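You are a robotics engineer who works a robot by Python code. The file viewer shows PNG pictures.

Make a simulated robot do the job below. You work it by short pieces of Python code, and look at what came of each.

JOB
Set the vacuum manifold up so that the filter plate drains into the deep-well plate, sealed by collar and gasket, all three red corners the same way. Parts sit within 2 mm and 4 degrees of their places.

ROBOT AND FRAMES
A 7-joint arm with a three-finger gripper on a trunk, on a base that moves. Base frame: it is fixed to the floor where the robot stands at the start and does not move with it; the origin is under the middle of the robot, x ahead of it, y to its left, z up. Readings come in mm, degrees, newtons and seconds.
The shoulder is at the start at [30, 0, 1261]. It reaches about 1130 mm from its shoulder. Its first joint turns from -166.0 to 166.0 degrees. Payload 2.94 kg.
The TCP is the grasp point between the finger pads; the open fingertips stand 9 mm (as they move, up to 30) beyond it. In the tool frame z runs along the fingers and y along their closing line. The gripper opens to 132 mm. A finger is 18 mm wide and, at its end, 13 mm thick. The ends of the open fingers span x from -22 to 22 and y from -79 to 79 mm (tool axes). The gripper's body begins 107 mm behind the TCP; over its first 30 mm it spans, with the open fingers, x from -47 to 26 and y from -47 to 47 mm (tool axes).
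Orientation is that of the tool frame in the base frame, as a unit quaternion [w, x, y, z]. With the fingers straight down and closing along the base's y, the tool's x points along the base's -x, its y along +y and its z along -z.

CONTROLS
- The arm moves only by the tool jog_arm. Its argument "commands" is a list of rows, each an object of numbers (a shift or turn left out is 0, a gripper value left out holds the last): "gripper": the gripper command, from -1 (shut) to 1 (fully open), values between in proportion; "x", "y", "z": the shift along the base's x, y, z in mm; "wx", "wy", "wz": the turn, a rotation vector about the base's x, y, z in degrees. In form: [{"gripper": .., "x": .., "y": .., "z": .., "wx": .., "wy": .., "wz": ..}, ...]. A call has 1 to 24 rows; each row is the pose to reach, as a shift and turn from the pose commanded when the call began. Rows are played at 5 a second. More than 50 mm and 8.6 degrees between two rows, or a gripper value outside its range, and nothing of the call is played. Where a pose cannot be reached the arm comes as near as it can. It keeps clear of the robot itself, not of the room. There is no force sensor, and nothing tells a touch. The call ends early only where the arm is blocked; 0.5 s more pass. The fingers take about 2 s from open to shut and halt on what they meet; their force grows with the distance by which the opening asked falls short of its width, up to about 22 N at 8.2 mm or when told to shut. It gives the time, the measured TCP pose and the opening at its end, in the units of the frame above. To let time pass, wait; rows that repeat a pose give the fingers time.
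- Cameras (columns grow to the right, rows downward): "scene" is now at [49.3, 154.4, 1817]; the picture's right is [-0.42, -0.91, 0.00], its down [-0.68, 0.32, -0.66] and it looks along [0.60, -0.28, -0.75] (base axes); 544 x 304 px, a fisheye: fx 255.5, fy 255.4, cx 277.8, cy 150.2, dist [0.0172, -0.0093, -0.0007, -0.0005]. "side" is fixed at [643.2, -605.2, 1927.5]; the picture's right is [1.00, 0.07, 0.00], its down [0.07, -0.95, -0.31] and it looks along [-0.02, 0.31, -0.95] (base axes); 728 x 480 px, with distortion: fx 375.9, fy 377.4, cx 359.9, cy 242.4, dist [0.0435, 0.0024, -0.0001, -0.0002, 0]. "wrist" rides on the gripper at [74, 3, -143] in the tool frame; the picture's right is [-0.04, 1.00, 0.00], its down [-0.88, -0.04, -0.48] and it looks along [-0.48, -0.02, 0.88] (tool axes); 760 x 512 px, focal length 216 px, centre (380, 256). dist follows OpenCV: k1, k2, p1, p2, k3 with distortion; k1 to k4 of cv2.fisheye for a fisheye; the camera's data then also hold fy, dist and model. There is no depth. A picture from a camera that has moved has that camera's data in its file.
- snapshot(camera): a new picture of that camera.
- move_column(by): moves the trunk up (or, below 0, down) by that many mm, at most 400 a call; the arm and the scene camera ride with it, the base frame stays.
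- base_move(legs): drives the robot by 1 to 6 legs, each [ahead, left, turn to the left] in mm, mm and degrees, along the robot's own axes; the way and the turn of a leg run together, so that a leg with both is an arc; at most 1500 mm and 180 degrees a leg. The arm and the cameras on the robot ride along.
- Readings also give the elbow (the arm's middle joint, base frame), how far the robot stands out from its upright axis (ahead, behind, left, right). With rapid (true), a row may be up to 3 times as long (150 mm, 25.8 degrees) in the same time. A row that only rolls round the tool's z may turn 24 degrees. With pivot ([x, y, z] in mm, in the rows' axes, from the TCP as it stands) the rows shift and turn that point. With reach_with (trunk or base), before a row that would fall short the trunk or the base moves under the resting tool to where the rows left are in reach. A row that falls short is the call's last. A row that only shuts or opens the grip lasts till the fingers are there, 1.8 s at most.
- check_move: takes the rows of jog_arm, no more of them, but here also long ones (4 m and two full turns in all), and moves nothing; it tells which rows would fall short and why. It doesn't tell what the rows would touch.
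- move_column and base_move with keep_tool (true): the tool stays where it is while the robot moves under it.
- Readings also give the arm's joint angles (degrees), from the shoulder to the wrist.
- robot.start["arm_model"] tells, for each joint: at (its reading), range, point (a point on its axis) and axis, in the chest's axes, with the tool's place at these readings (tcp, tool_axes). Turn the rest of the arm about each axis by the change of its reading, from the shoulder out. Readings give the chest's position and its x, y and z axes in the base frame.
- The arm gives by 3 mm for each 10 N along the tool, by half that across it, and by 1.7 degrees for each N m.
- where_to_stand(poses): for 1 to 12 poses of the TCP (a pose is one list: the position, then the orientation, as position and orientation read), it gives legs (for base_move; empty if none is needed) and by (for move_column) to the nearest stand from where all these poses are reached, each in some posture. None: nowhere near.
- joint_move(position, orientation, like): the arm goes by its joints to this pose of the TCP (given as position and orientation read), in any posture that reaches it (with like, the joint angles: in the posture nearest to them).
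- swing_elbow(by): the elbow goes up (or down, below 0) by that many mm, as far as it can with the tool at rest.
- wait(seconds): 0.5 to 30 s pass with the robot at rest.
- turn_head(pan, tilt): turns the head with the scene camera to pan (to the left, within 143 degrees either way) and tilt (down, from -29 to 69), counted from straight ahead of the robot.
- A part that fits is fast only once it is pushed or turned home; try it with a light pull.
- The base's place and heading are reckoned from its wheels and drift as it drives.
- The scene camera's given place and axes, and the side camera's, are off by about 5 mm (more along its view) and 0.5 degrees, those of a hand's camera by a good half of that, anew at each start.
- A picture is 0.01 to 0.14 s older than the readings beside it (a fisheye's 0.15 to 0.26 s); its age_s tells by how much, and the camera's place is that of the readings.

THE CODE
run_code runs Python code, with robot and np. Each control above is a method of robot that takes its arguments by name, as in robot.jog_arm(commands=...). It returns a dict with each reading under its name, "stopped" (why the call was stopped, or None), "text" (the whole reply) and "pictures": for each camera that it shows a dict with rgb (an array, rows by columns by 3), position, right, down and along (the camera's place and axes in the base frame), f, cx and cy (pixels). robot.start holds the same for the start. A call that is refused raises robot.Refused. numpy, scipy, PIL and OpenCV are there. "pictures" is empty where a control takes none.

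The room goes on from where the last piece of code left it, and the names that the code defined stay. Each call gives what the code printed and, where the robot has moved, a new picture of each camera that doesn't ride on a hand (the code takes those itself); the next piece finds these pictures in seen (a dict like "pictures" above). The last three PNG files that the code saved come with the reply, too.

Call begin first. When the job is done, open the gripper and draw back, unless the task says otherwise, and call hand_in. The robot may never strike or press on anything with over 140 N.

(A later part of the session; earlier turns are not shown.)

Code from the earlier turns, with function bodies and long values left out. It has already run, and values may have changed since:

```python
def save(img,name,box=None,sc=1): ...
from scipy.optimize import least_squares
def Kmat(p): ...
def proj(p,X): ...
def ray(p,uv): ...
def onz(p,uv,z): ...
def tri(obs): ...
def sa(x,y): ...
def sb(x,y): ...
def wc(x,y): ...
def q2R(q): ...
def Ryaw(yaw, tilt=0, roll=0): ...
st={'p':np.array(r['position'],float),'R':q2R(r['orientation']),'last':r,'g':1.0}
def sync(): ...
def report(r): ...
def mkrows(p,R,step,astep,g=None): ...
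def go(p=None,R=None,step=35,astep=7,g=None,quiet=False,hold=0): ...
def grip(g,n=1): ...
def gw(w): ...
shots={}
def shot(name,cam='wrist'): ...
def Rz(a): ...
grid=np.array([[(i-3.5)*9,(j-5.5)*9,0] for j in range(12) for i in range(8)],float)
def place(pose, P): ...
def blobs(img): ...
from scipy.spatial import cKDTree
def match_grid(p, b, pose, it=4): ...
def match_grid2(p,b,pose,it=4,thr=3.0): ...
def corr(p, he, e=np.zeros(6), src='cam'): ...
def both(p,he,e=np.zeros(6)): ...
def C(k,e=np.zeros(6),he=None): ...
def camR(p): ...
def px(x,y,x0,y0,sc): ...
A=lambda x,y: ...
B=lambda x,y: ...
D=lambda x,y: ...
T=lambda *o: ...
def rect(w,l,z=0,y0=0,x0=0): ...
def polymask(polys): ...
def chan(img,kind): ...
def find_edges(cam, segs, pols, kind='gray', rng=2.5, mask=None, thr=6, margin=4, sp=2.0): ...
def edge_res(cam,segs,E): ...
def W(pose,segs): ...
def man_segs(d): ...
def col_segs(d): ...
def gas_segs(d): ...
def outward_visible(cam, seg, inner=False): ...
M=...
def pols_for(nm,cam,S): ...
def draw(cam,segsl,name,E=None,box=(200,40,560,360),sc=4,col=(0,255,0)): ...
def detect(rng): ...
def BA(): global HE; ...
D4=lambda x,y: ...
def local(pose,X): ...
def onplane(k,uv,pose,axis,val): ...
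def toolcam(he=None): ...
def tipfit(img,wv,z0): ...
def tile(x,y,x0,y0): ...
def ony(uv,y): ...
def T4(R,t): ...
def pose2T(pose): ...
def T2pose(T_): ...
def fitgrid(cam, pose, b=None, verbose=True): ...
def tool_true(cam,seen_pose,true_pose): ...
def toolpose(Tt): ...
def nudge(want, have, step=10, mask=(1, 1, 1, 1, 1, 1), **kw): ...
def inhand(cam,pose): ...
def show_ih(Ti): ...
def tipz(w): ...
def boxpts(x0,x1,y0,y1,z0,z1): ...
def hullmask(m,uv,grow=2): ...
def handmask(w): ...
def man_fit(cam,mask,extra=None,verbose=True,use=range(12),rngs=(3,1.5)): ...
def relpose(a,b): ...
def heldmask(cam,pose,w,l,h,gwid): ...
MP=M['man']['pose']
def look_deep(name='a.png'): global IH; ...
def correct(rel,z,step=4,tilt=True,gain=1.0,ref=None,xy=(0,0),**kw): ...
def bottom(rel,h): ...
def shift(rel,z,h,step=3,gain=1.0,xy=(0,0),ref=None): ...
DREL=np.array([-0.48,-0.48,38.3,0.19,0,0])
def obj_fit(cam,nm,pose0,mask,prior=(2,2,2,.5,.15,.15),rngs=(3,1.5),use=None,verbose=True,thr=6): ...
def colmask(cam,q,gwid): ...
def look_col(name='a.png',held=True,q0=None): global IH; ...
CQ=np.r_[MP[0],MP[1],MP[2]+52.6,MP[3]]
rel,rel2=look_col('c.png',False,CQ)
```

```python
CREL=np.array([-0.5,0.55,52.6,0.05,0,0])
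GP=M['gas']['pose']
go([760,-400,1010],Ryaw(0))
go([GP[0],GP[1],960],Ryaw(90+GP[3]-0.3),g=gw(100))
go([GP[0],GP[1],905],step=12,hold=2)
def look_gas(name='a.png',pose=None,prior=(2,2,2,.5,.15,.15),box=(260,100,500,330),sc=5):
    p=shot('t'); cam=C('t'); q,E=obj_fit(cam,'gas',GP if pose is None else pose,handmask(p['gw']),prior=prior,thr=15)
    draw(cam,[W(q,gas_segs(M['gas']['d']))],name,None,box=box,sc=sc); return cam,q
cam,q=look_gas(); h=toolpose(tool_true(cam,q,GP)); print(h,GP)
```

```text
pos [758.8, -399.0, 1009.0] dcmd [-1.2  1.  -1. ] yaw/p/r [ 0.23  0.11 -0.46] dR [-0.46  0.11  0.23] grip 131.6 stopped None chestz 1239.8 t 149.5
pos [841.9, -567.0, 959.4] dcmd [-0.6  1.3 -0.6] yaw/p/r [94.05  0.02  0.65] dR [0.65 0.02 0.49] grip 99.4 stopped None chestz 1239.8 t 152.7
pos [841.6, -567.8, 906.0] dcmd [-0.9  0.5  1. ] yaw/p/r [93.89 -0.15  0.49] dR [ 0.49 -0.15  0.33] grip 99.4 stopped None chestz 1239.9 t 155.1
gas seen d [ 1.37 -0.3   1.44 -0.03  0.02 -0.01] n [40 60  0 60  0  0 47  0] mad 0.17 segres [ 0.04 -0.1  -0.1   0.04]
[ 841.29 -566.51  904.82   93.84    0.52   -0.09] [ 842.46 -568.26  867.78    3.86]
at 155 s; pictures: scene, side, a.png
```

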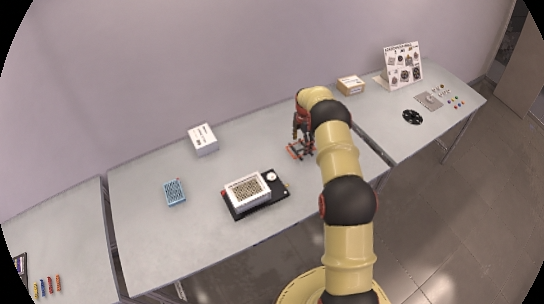

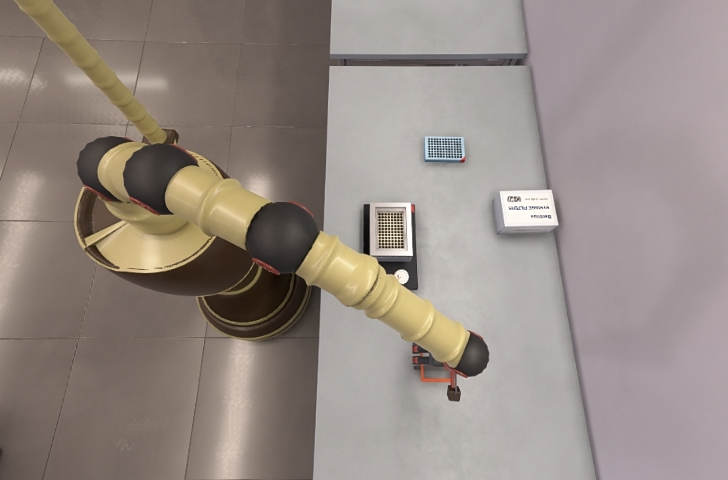

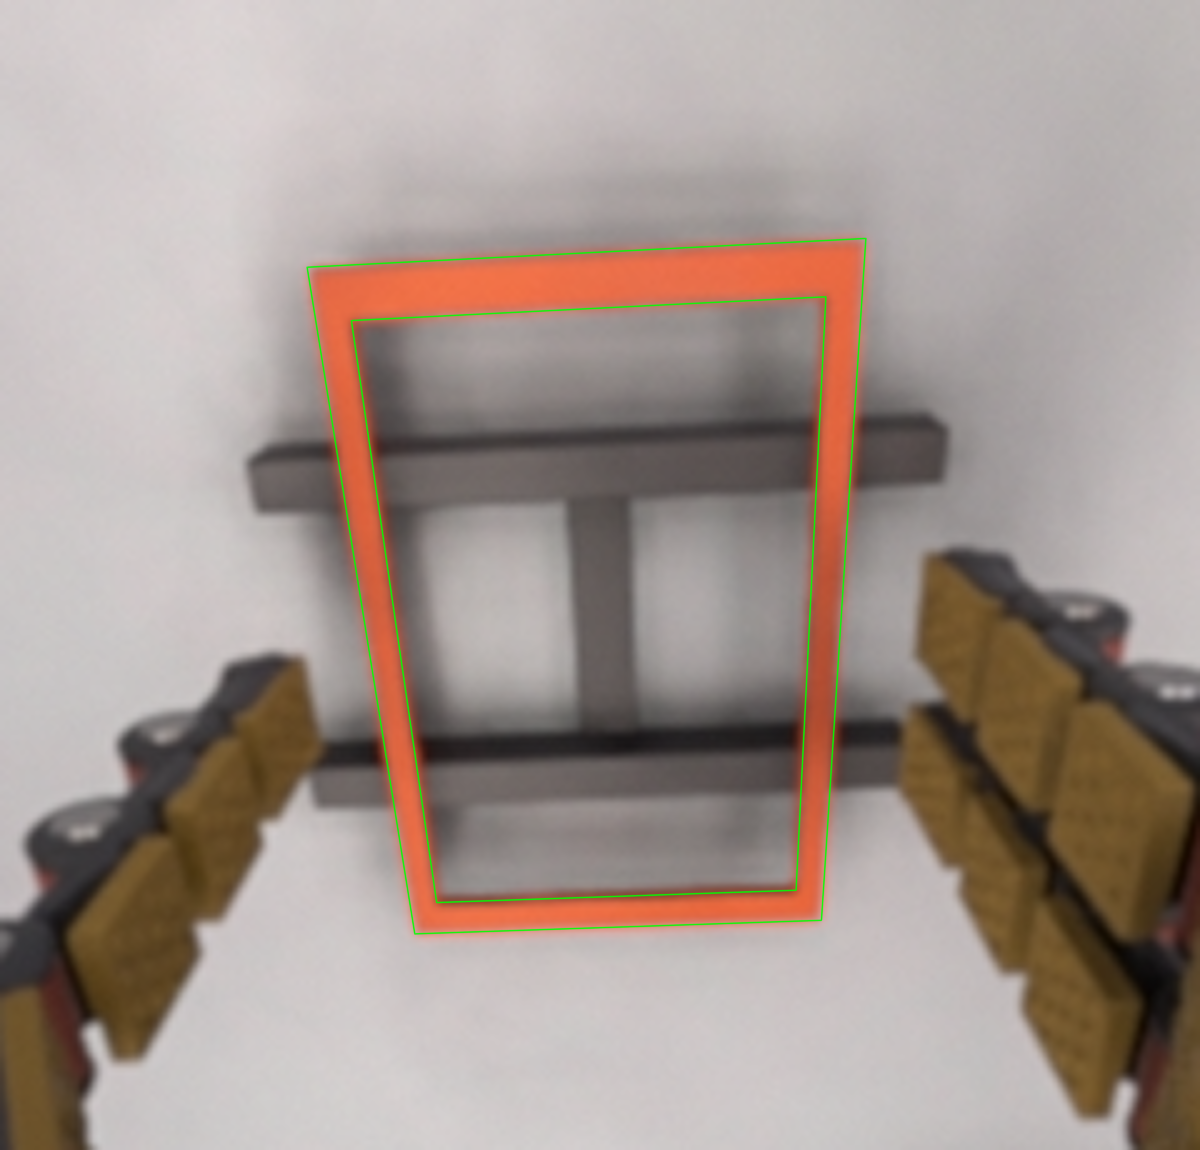

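```python
want=[GP[0],GP[1],891,90+GP[3]]
nudge(want,h,step=5,hold=3,g=gw(94))
cam,q=look_gas(); h=toolpose(tool_true(cam,q,GP)); print(h,GP)
want[2]=885.0
nudge(want,h,step=2,hold=3,mask=(.8,.8,1,0,0,0))
cam,q=look_gas(); h=toolpose(tool_true(cam,q,GP)); print(h,GP)
```

```text
pos [843.0, -570.6, 891.2] dcmd [-0.6 -0.6  0. ] yaw/p/r [93.81 -0.08 -0.08] dR [ 0.45 -0.17  0.24] grip 93.6 stopped None chestz 1239.9 t 156.3
gas seen d [ 0.02 -0.7   0.39 -0.06  0.02 -0.  ] n [42 60  0 60  0  0 50  0] mad 0.18 segres [ 0.04 -0.08 -0.1   0.04]
[ 842.93 -568.37  890.9    93.86   -0.04   -0.07] [ 842.46 -568.26  867.78    3.86]
pos [841.9, -569.9, 884.6] dcmd [-1.3  0.  -0.7] yaw/p/r [93.81 -0.08 -0.08] dR [ 0.45 -0.17  0.24] grip 93.6 stopped None chestz 1239.8 t 157.6
gas seen d [ 0.02 -0.66  0.02 -0.12  0.   -0.01] n [44 60  0 56  0  0 52  0] mad 0.15 segres [ 0.01 -0.07 -0.04  0.03]
[ 842.96 -567.97  884.39   93.89   -0.04   -0.09] [ 842.46 -568.26  867.78    3.86]
at 158 s; pictures: scene, side, a.png
```

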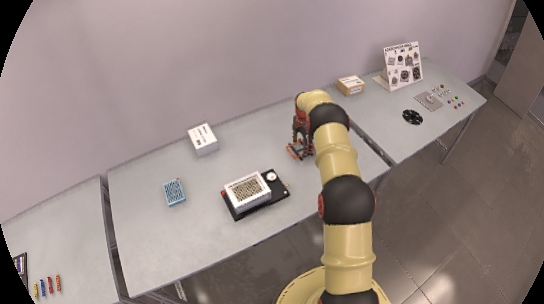

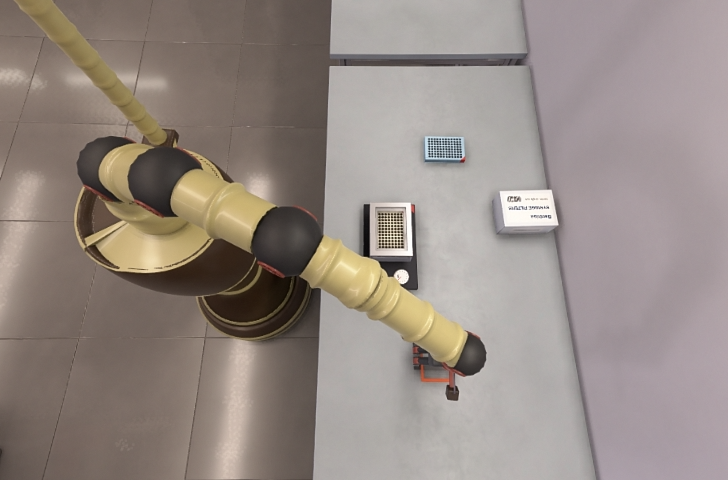

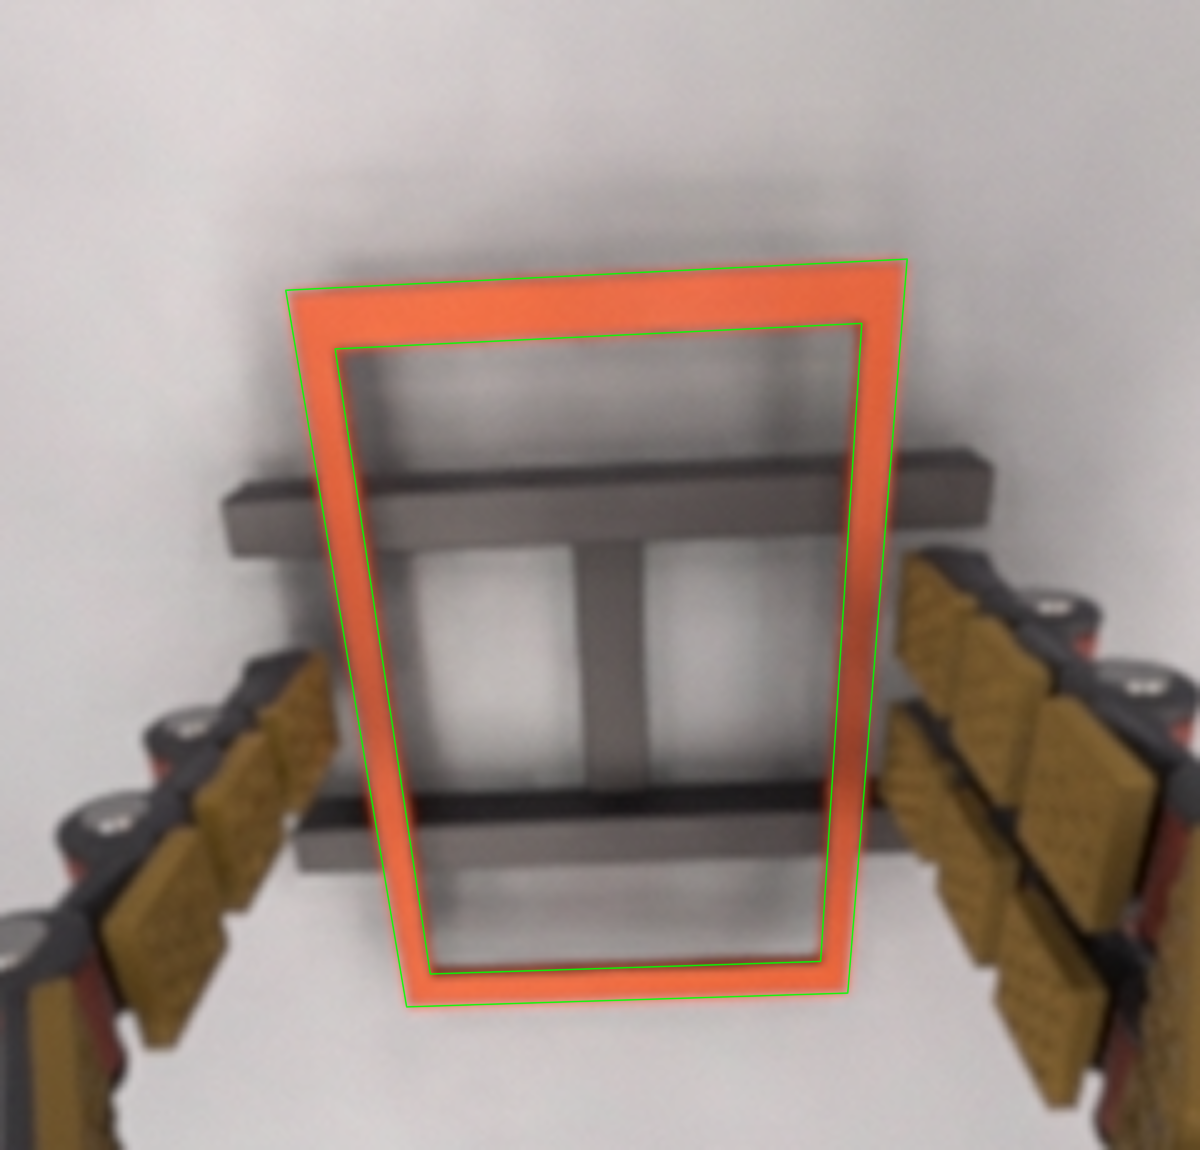

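```python
go(st['p']+[-0.3,-0.1,1.0],hold=3)
cam,q=look_gas(); h=toolpose(tool_true(cam,q,GP)); print(h,GP)
grip(gw(88)); grip(gw(80)); st['last']=robot.wait(seconds=0.5)
cam,q=look_gas('b.png',prior=(2,2,2,.5,1,1)); IH=inhand(cam,q); show_ih(IH)
go(st['p']+[0,0,12],step=3,hold=2)
cam,q=look_gas('c.png',T2pose(T4(*[C('t')[k] for k in('Rt','t')])@IH)+[0,0,12,0,0,0],prior=(2,2,2,.5,1,1)); IH=inhand(cam,q); show_ih(IH); print(q)
```

```text
pos [842.6, -568.2, 885.3] dcmd [-0.3  1.8 -1. ] yaw/p/r [93.81 -0.08 -0.08] dR [ 0.45 -0.17  0.24] grip 93.6 stopped None chestz 1239.8 t 158.5
gas seen d [ 0.1   0.24  0.05 -0.09 -0.01 -0.  ] n [43 60  0 51  0  0 52  0] mad 0.14 segres [ 0.   -0.07 -0.02  0.  ]
[ 842.48 -568.17  885.01   93.89   -0.03   -0.07] [ 842.46 -568.26  867.78    3.86]
pos [842.4, -568.0, 885.8] dcmd [-0.5  2.  -0.5] yaw/p/r [93.81 -0.17 -0.16] dR [ 0.37 -0.25  0.24] grip 87.7 stopped None chestz 1239.8 t 159.6
pos [842.7, -567.9, 885.8] dcmd [-0.2  2.1 -0.5] yaw/p/r [93.81 -0.08 -0.08] dR [ 0.45 -0.17  0.24] grip 85.9 stopped None chestz 1239.8 t 160.7
gas seen d [ 0.07  1.05  0.06 -0.2   0.01  0.01] n [43 33  0 45  0  0 52  0] mad 0.15 segres [ 0.01 -0.13 -0.06 -0.01]
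in hand (tool yaw 90 frame) [ -0.13   0.36 -17.68  -0.11   0.    -0.01]
pos [842.4, -568.5, 898.8] dcmd [-0.5  1.5  0.5] yaw/p/r [93.81  0.16 -0.01] dR [0.52 0.07 0.24] grip 85.9 stopped None chestz 1239.8 t 162.4
gas seen d [-0.85 -0.95  0.81  0.11  0.15  0.16] n [43 33  0 45  0  0 52  0] mad 0.16 segres [ 0.05 -0.13 -0.16  0.05]
in hand (tool yaw 90 frame) [ -0.2    0.39 -18.01  -0.1    0.19  -0.03]
[ 841.67 -568.16  880.66    3.77    0.15    0.17]
at 162 s; pictures: scene, side, a.png, b.png, c.png
```

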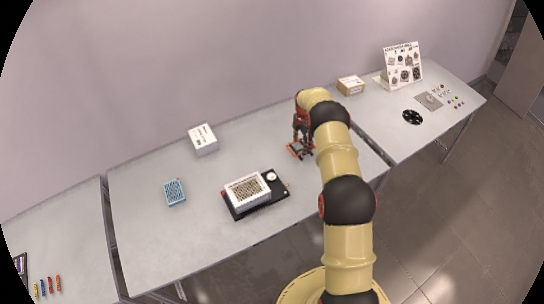

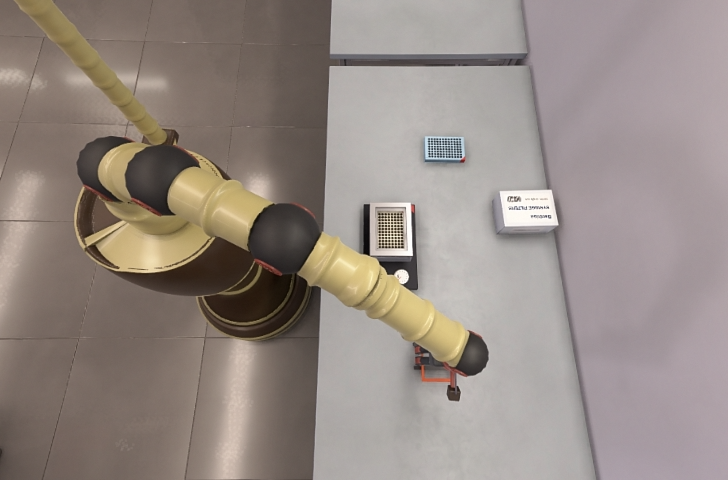

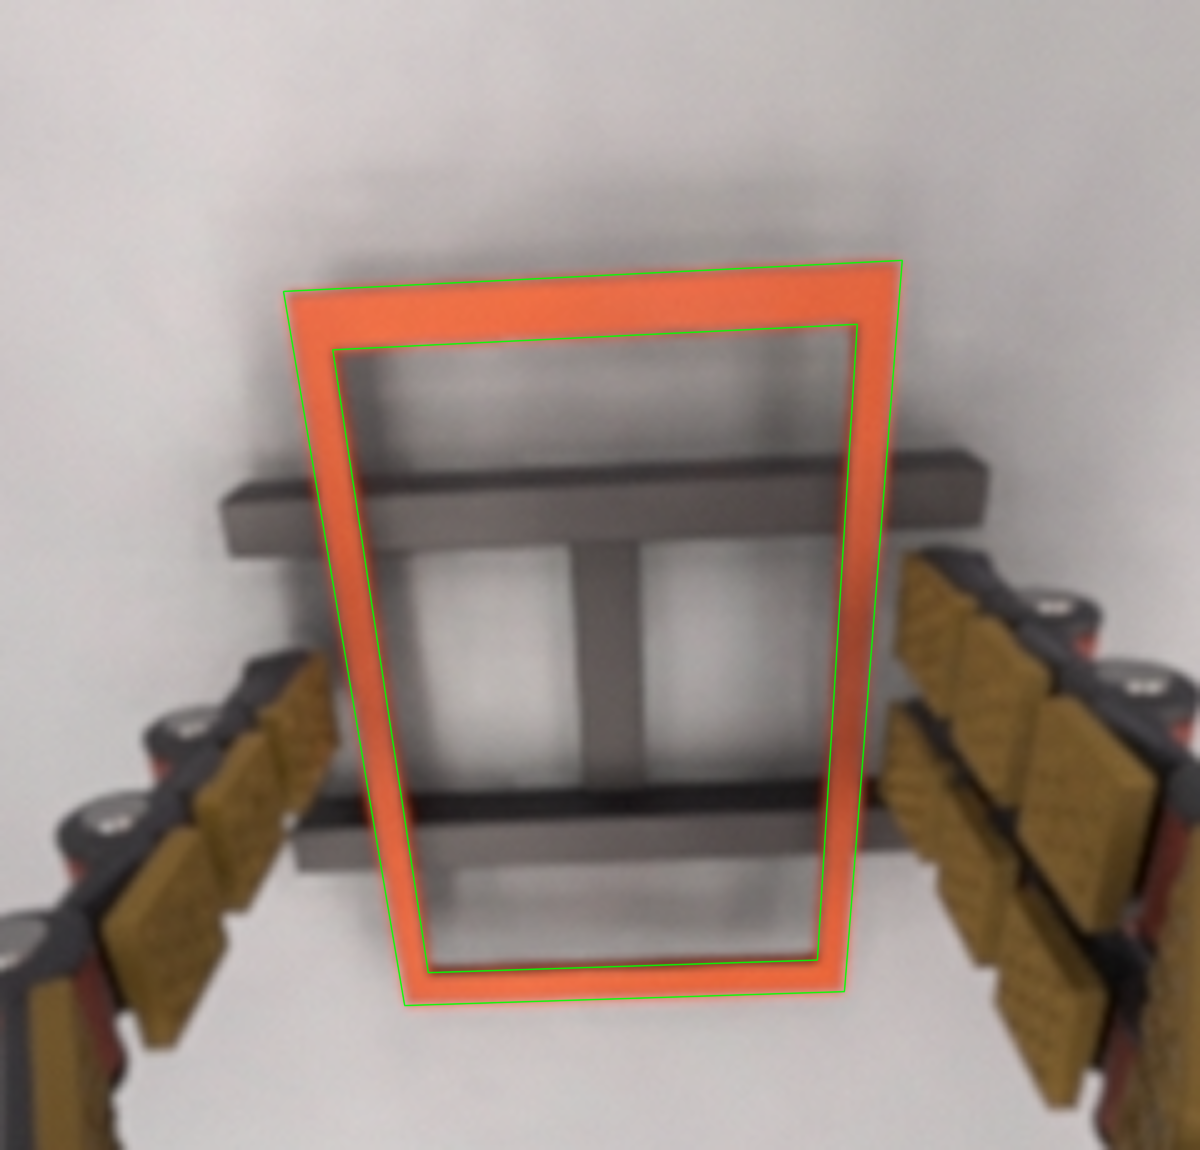

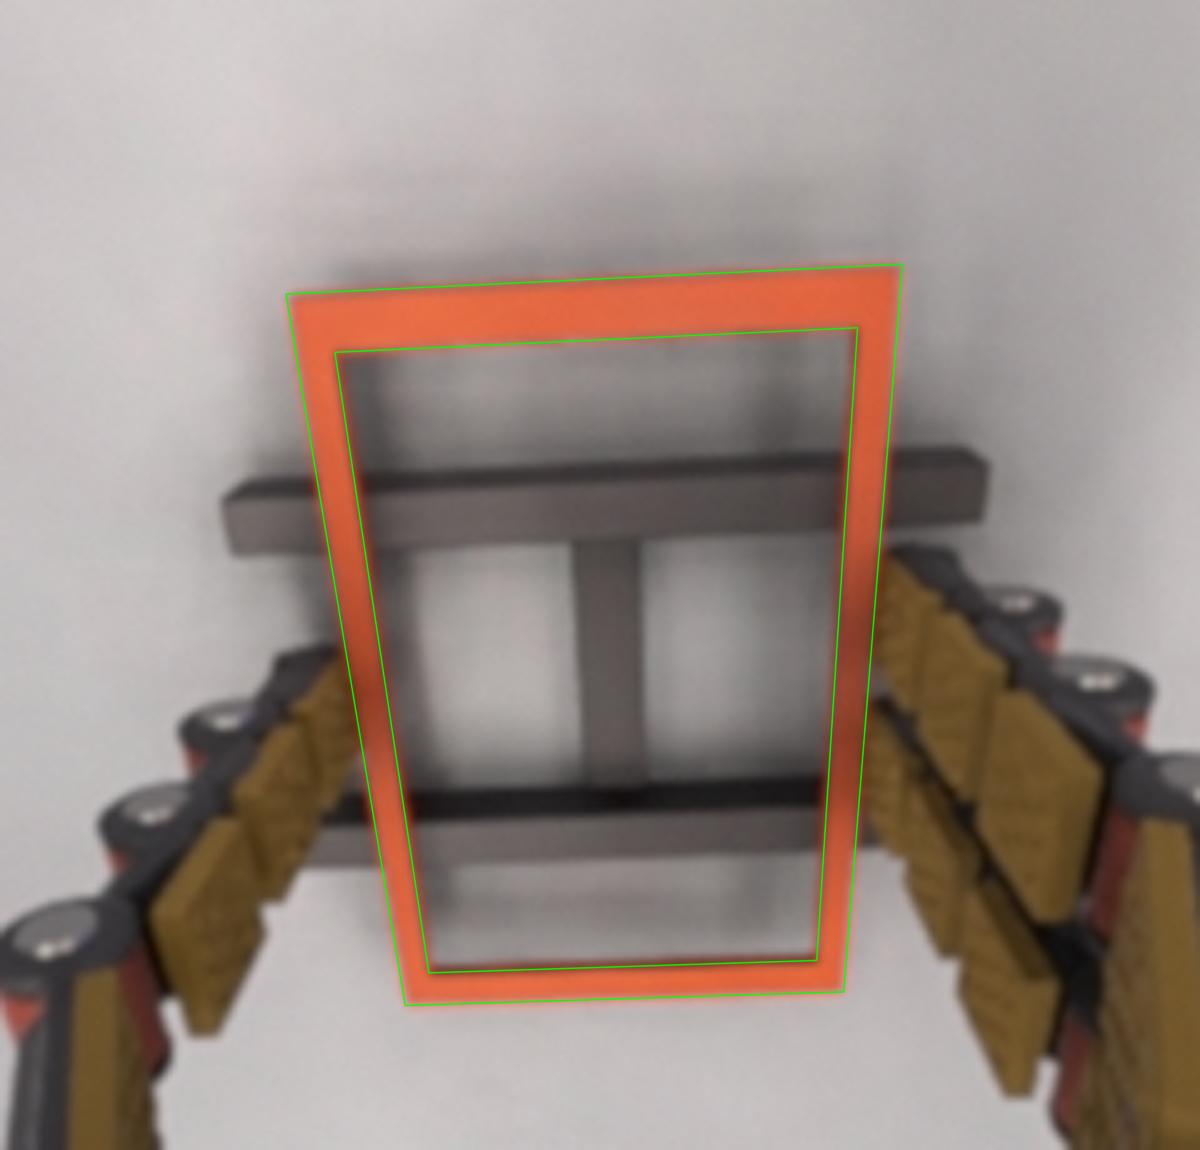

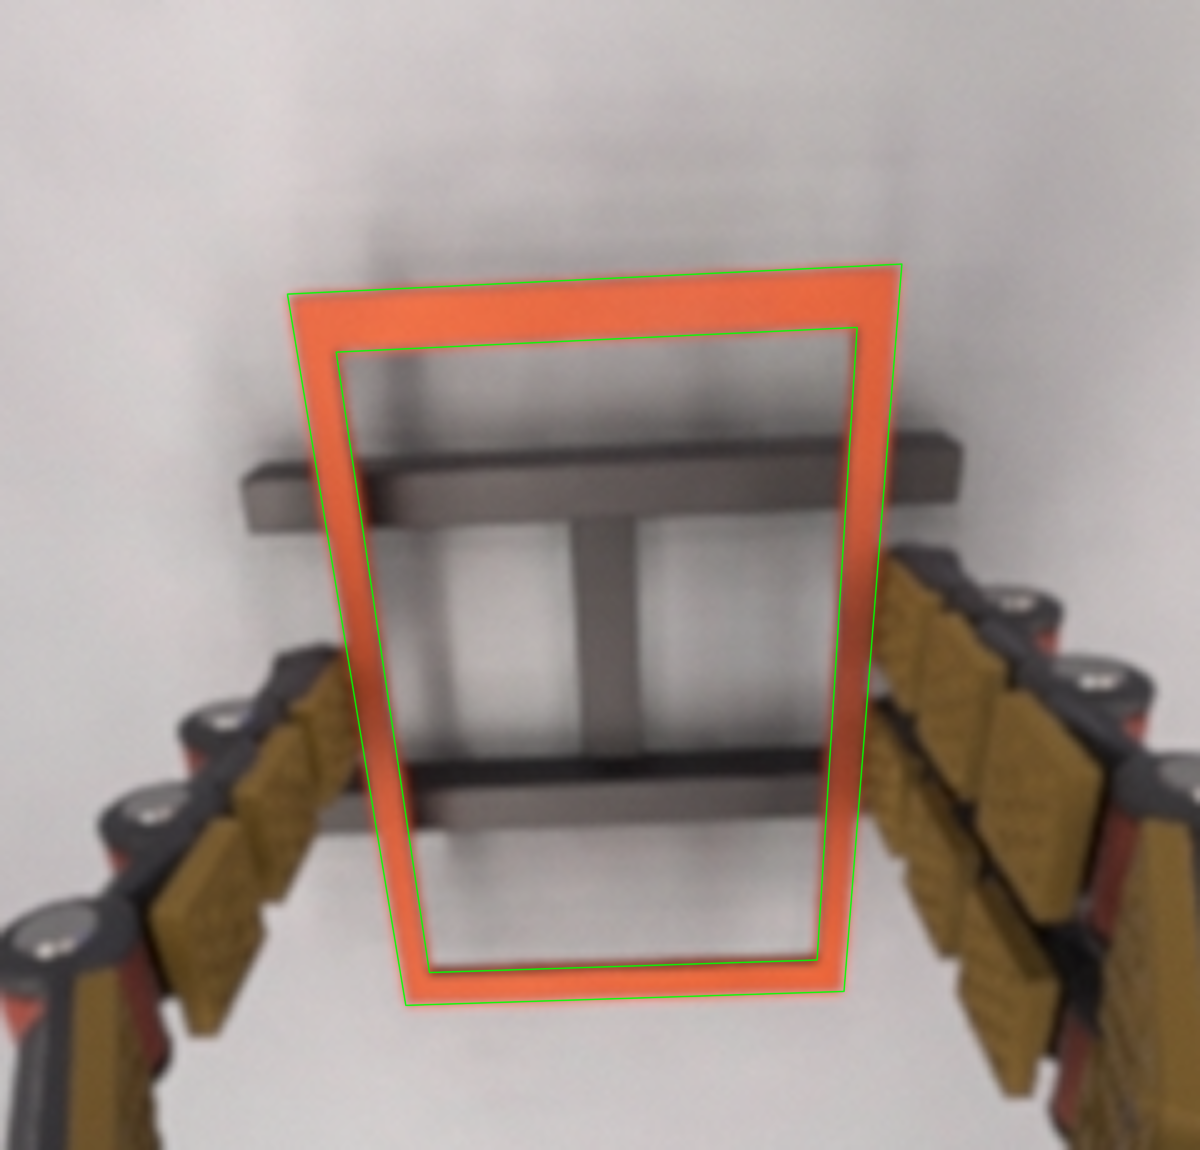

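```python
CW=T2pose(pose2T(MP)@pose2T(CREL)); print(CW)
go([st['p'][0],st['p'][1],985],step=15)
go([CW[0],CW[1]-1,985],st['R'],step=20)
go([CW[0],CW[1]-1,962],Ryaw(90+CW[3]-0.15),step=8,hold=3)
grid_all=grid.copy()
inner=(np.abs(grid_all[:,0])<25)&(np.abs(grid_all[:,1])<42)
def fitgrid_in(cam,pose,sel=inner,prior=(3,3,2,1,.12,.12),b=None):
    b=blobs(cam['rgb']) if b is None else b; G=grid_all[sel]; tree=cKDTree(b); q=np.r_[pose,0,0][:6].astype(float); q0=q.copy()
    for thr in (3.5,2,1,0.5):
        d,i=tree.query(proj(cam,place(q,G))); ok=d<thr
        o=least_squares(lambda v:np.r_[(proj(cam,place(v,G[ok]))-b[i[ok]]).ravel()/0.15,(v-q0)/np.array(prior)],q); q=o.x
    print('grid n',ok.sum(),'rms',round(np.sqrt((o.fun[:-6]**2).mean())*.15,3),q-q0); return q
DW=T2pose(pose2T(MP)@pose2T(DREL))
def look_gas2(name='a.png',held=True,q0=None):
    global IH
    p=shot('t'); cam=C('t'); hm=handmask(p['gw'])
    q0=T2pose(T4(cam['Rt'],cam['t'])@IH) if held else q0
    q,E=obj_fit(cam,'gas',q0,hm,prior=(1,1,1,.5,1,1),thr=15,rngs=(2,1.5))
    if held: IH=inhand(cam,q); show_ih(IH)
    dq=fitgrid_in(cam,DW); cw=T2pose(pose2T(dq)@np.linalg.inv(pose2T(DREL))@pose2T(CREL))
    m=hm.copy(); hullmask(m,proj(cam,place(q,boxpts(-43,43,-64,64,-3,0))),2)
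    cq,E2=obj_fit(cam,'col',cw,m,prior=(1,1,.3,.3,.05,.05),use=range(8),rngs=(2,1.5))
    rel=relpose(cw,q); rel2=relpose(cq,q); print('gasket top rel collar top: by grid',rel,' by collar edges',rel2)
    draw(cam,[W(cw,col_segs(M['col']['d'])[:8]),W(q,gas_segs(M['gas']['d'])[:4])],name,None,box=(250,100,510,340),sc=5)
    return rel,rel2
rel,rel2=look_gas2()
```

```text
[ 698.64 -237.05  928.81    4.07    0.      0.  ]
pos [843.1, -568.7, 984.1] dcmd [ 0.2  1.3 -0.9] yaw/p/r [93.81  0.16 -0.01] dR [0.52 0.07 0.24] grip 85.9 stopped None chestz 1239.8 t 164.1
pos [698.5, -235.7, 984.9] dcmd [-0.1  2.3 -0.1] yaw/p/r [93.73 -0.09 -0.24] dR [ 0.28 -0.18  0.15] grip 85.9 stopped None chestz 1240.8 t 169.2
pos [697.3, -235.8, 962.8] dcmd [-1.3  2.2  0.8] yaw/p/r [94.3  -0.08  0.08] dR [ 0.08 -0.08  0.38] grip 85.9 stopped None chestz 1240.8 t 170.5
gas seen d [-0.15  0.34 -0.44  0.04  0.15  0.24] n [43 33  0 45  0  0 51  0] mad 0.12 segres [ 0.05 -0.09 -0.09  0.02]
in hand (tool yaw 90 frame) [ -0.33   0.74 -18.45  -0.05   0.36   0.21]
grid n 60 rms 0.058 [-0.25 -0.41  0.62 -0.14 -0.   -0.05]
col seen d [-0.39 -0.48 -0.04  0.05  0.    0.  ] n [ 3 22 60 37  0  0 58  0  0  0  0  0] mad 0.24 segres [ 0.89 -0.07  0.15 -0.05 -0.3 ]
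gasket top rel collar top: by grid [-1.04  2.56 14.52  0.33  0.39  0.18]  by collar edges [-0.61  3.02 14.56  0.27  0.39  0.18]
at 171 s; pictures: scene, side, a.png
```

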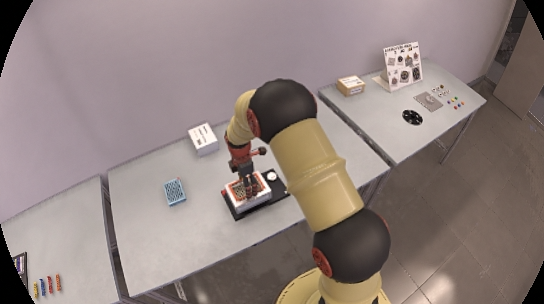

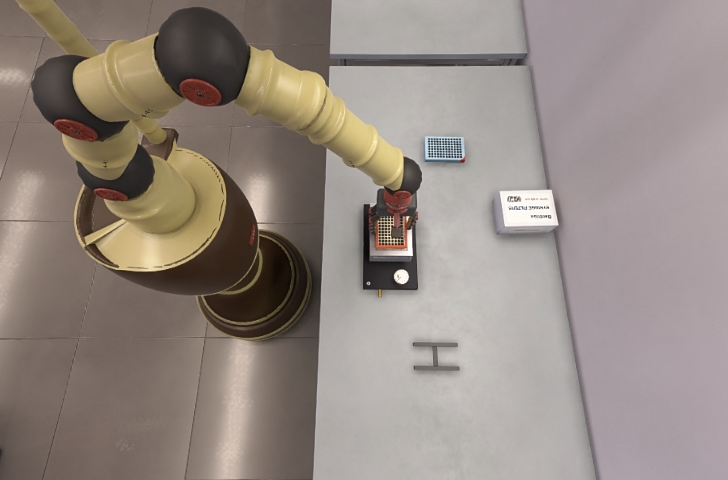

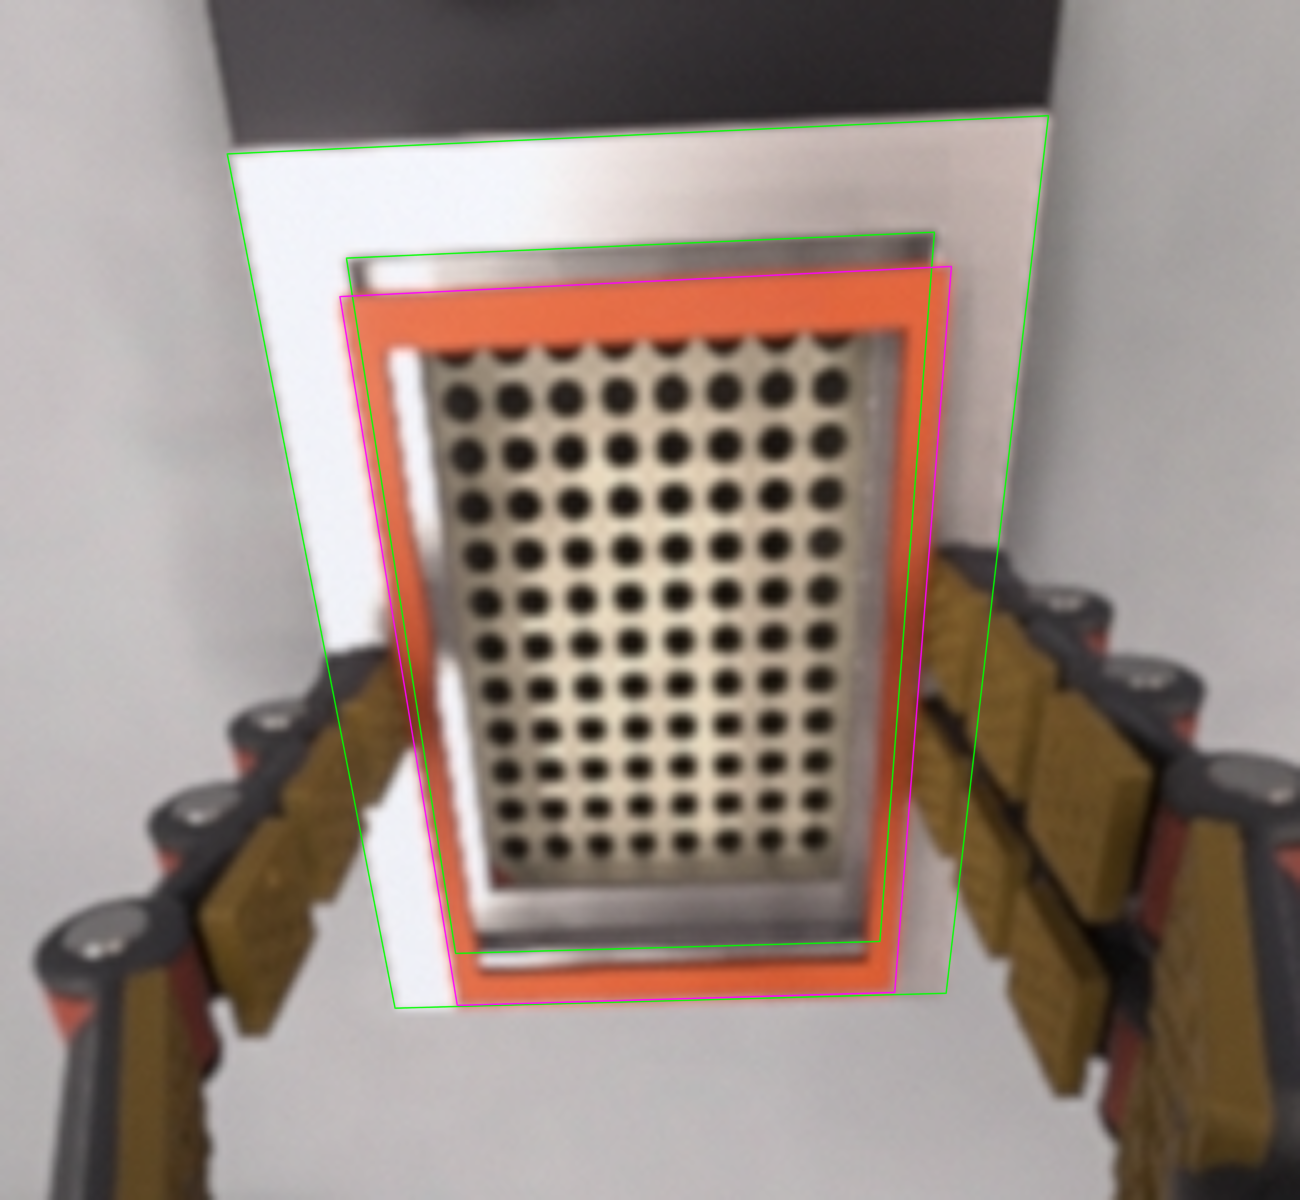

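```python
IHG=np.linalg.inv(T4(Ryaw(90),[0,0,0]))@pose2T([-0.17,0.4,-17.85,-0.09,0.1,0])
def look_gas3(name='a.png'):
    p=shot('t'); cam=C('t'); hm=handmask(p['gw'])
    q=T2pose(T4(cam['Rt'],cam['t'])@IHG)
    q2,E=obj_fit(cam,'gas',q,hm,prior=(1,1,1,.5,1,1),thr=15,rngs=(2,1.5),verbose=False); show_ih(inhand(cam,q2))
    dq=fitgrid_in(cam,DW); cw=T2pose(pose2T(dq)@np.linalg.inv(pose2T(DREL))@pose2T(CREL))
    rel=relpose(cw,q); print('gasket top rel collar top',rel)
    draw(cam,[W(cw,col_segs(M['col']['d'])[:8]),W(q,gas_segs(M['gas']['d'])[:4])],name,None,box=(250,100,510,340),sc=5)
    return rel
rel=np.array([-0.8,2.3,15.1,0.29,0.13,0])
correct(rel,8.5,step=3,tilt=False,gain=0.9,ref=CW,hold=3)
rel=look_gas3()
```

```text
pos [697.9, -236.9, 954.4] dcmd [-1.6  3.2 -1. ] yaw/p/r [94.3  -0.08  0.08] dR [ 0.08 -0.08  0.64] grip 85.9 stopped None chestz 1240.8 t 171.8
in hand (tool yaw 90 frame) [ -0.2    0.83 -18.53  -0.11   0.23   0.43]
grid n 60 rms 0.049 [-0.46  0.41 -0.13 -0.17 -0.02  0.01]
gasket top rel collar top [-0.53  0.37  8.22  0.29  0.23 -0.09]
at 172 s; pictures: scene, side, a.png
```

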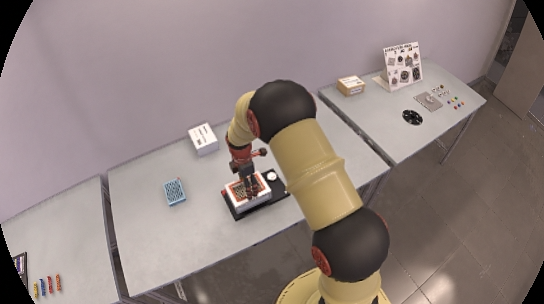

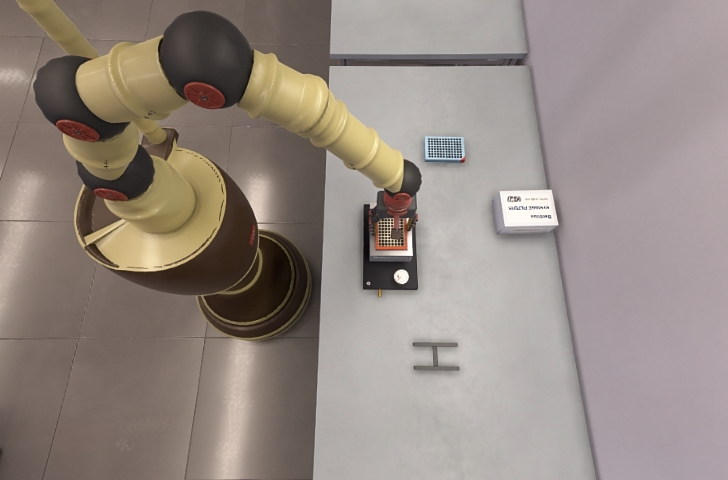

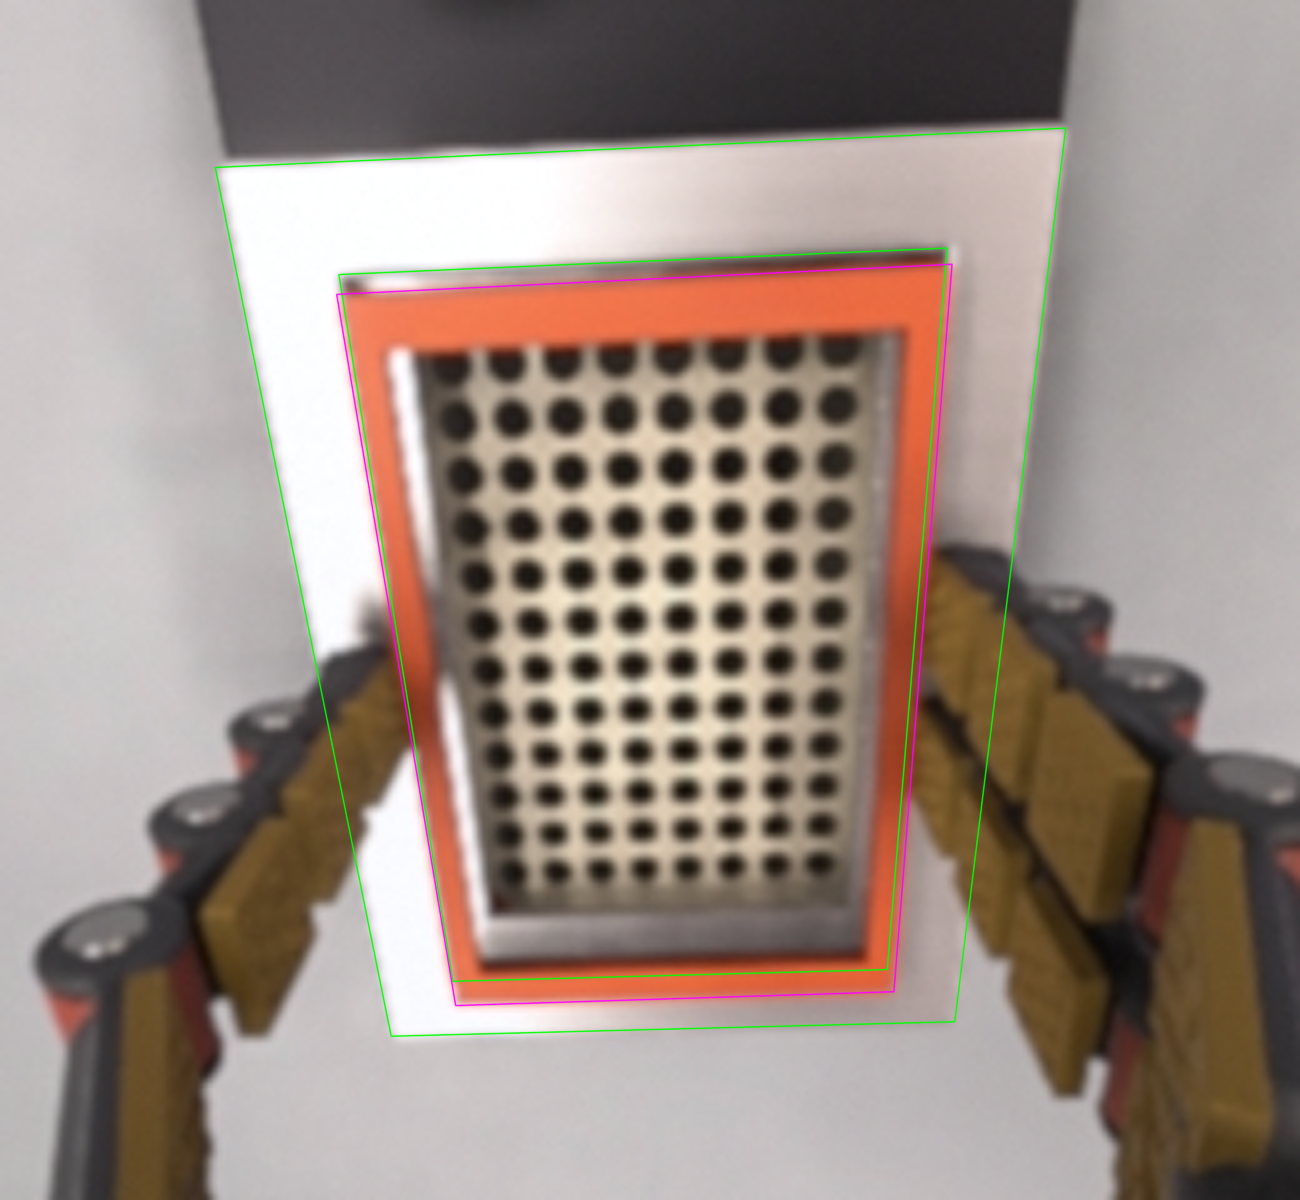

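```python
rel_=rel.copy(); rel_[3]=0.12
correct(rel_,5.5,step=1.5,tilt=False,gain=0.8,ref=CW,hold=3,xy=(0,-0.1))
rel=look_gas3()
```

```text
pos [698.5, -238.1, 954.3] dcmd [-1.5  2.3  1.6] yaw/p/r [93.89  0.   -0.  ] dR [-0.    0.    0.33] grip 85.9 stopped None chestz 1240.8 t 172.9
in hand (tool yaw 90 frame) [ -0.17   0.88 -18.81  -0.02   0.4    0.55]
grid n 60 rms 0.049 [-0.69  0.06  0.47 -0.11 -0.04 -0.01]
gasket top rel collar top [ 0.08 -0.25  7.34 -0.22  0.19  0.05]
at 173 s; pictures: scene, side, a.png
```

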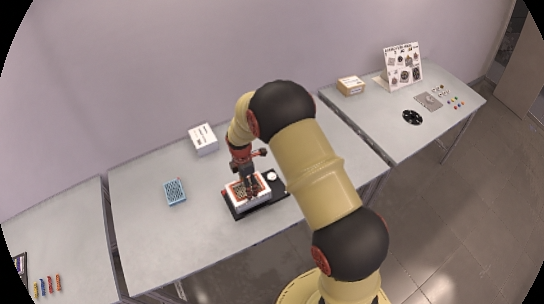

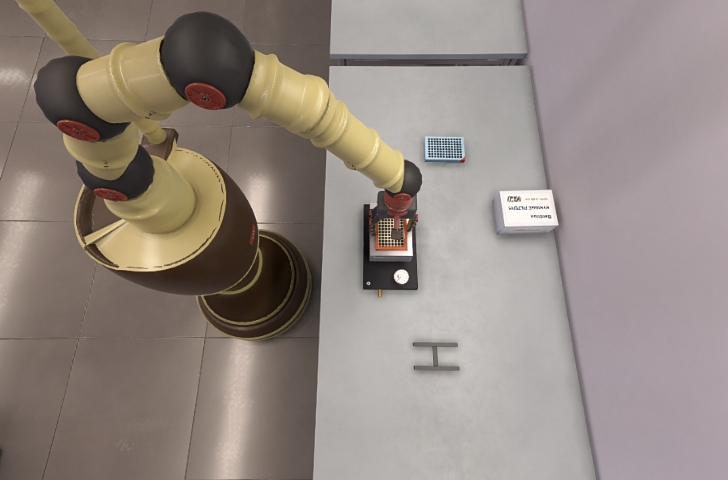

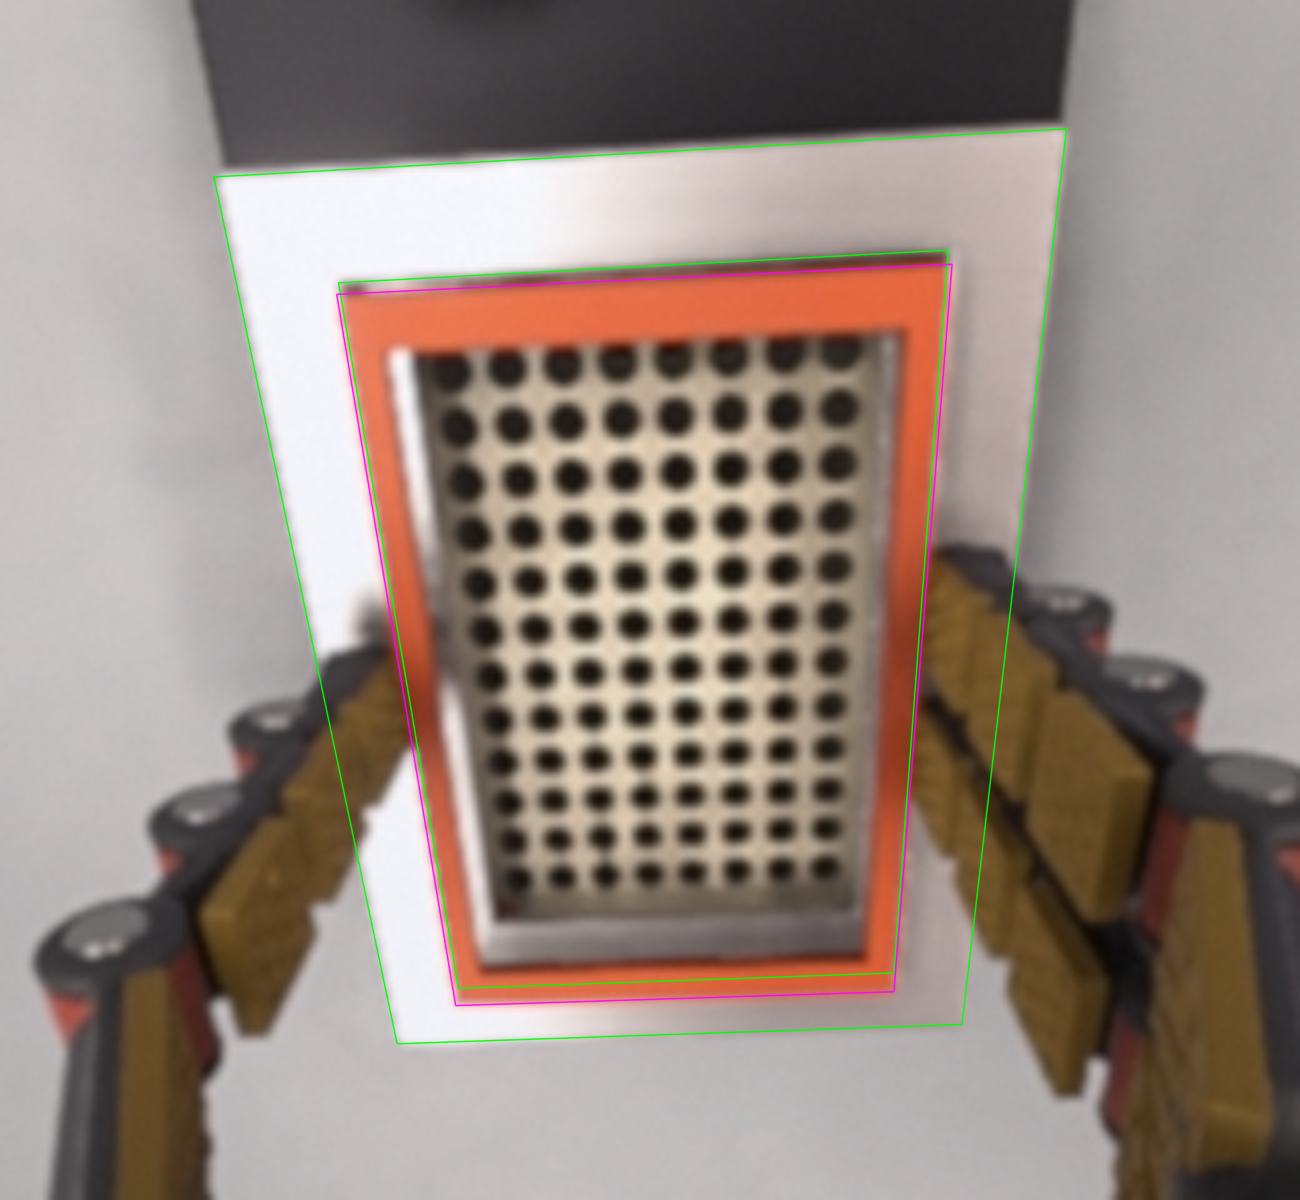

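```python
go(st['p']+[0,0,1.8],hold=3)
rel=look_gas3()
```

```text
pos [698.3, -238.4, 954.6] dcmd [-1.7  2.   0.1] yaw/p/r [93.89  0.   -0.  ] dR [-0.    0.    0.33] grip 85.9 stopped None chestz 1240.7 t 173.8
in hand (tool yaw 90 frame) [ -0.14   0.76 -18.32  -0.05   0.08   0.55]
grid n 60 rms 0.046 [-0.34  0.14  0.64 -0.11 -0.02 -0.01]
gasket top rel collar top [-0.49 -0.57  7.48 -0.21  0.17  0.04]
at 174 s; pictures: scene, side, a.png
```

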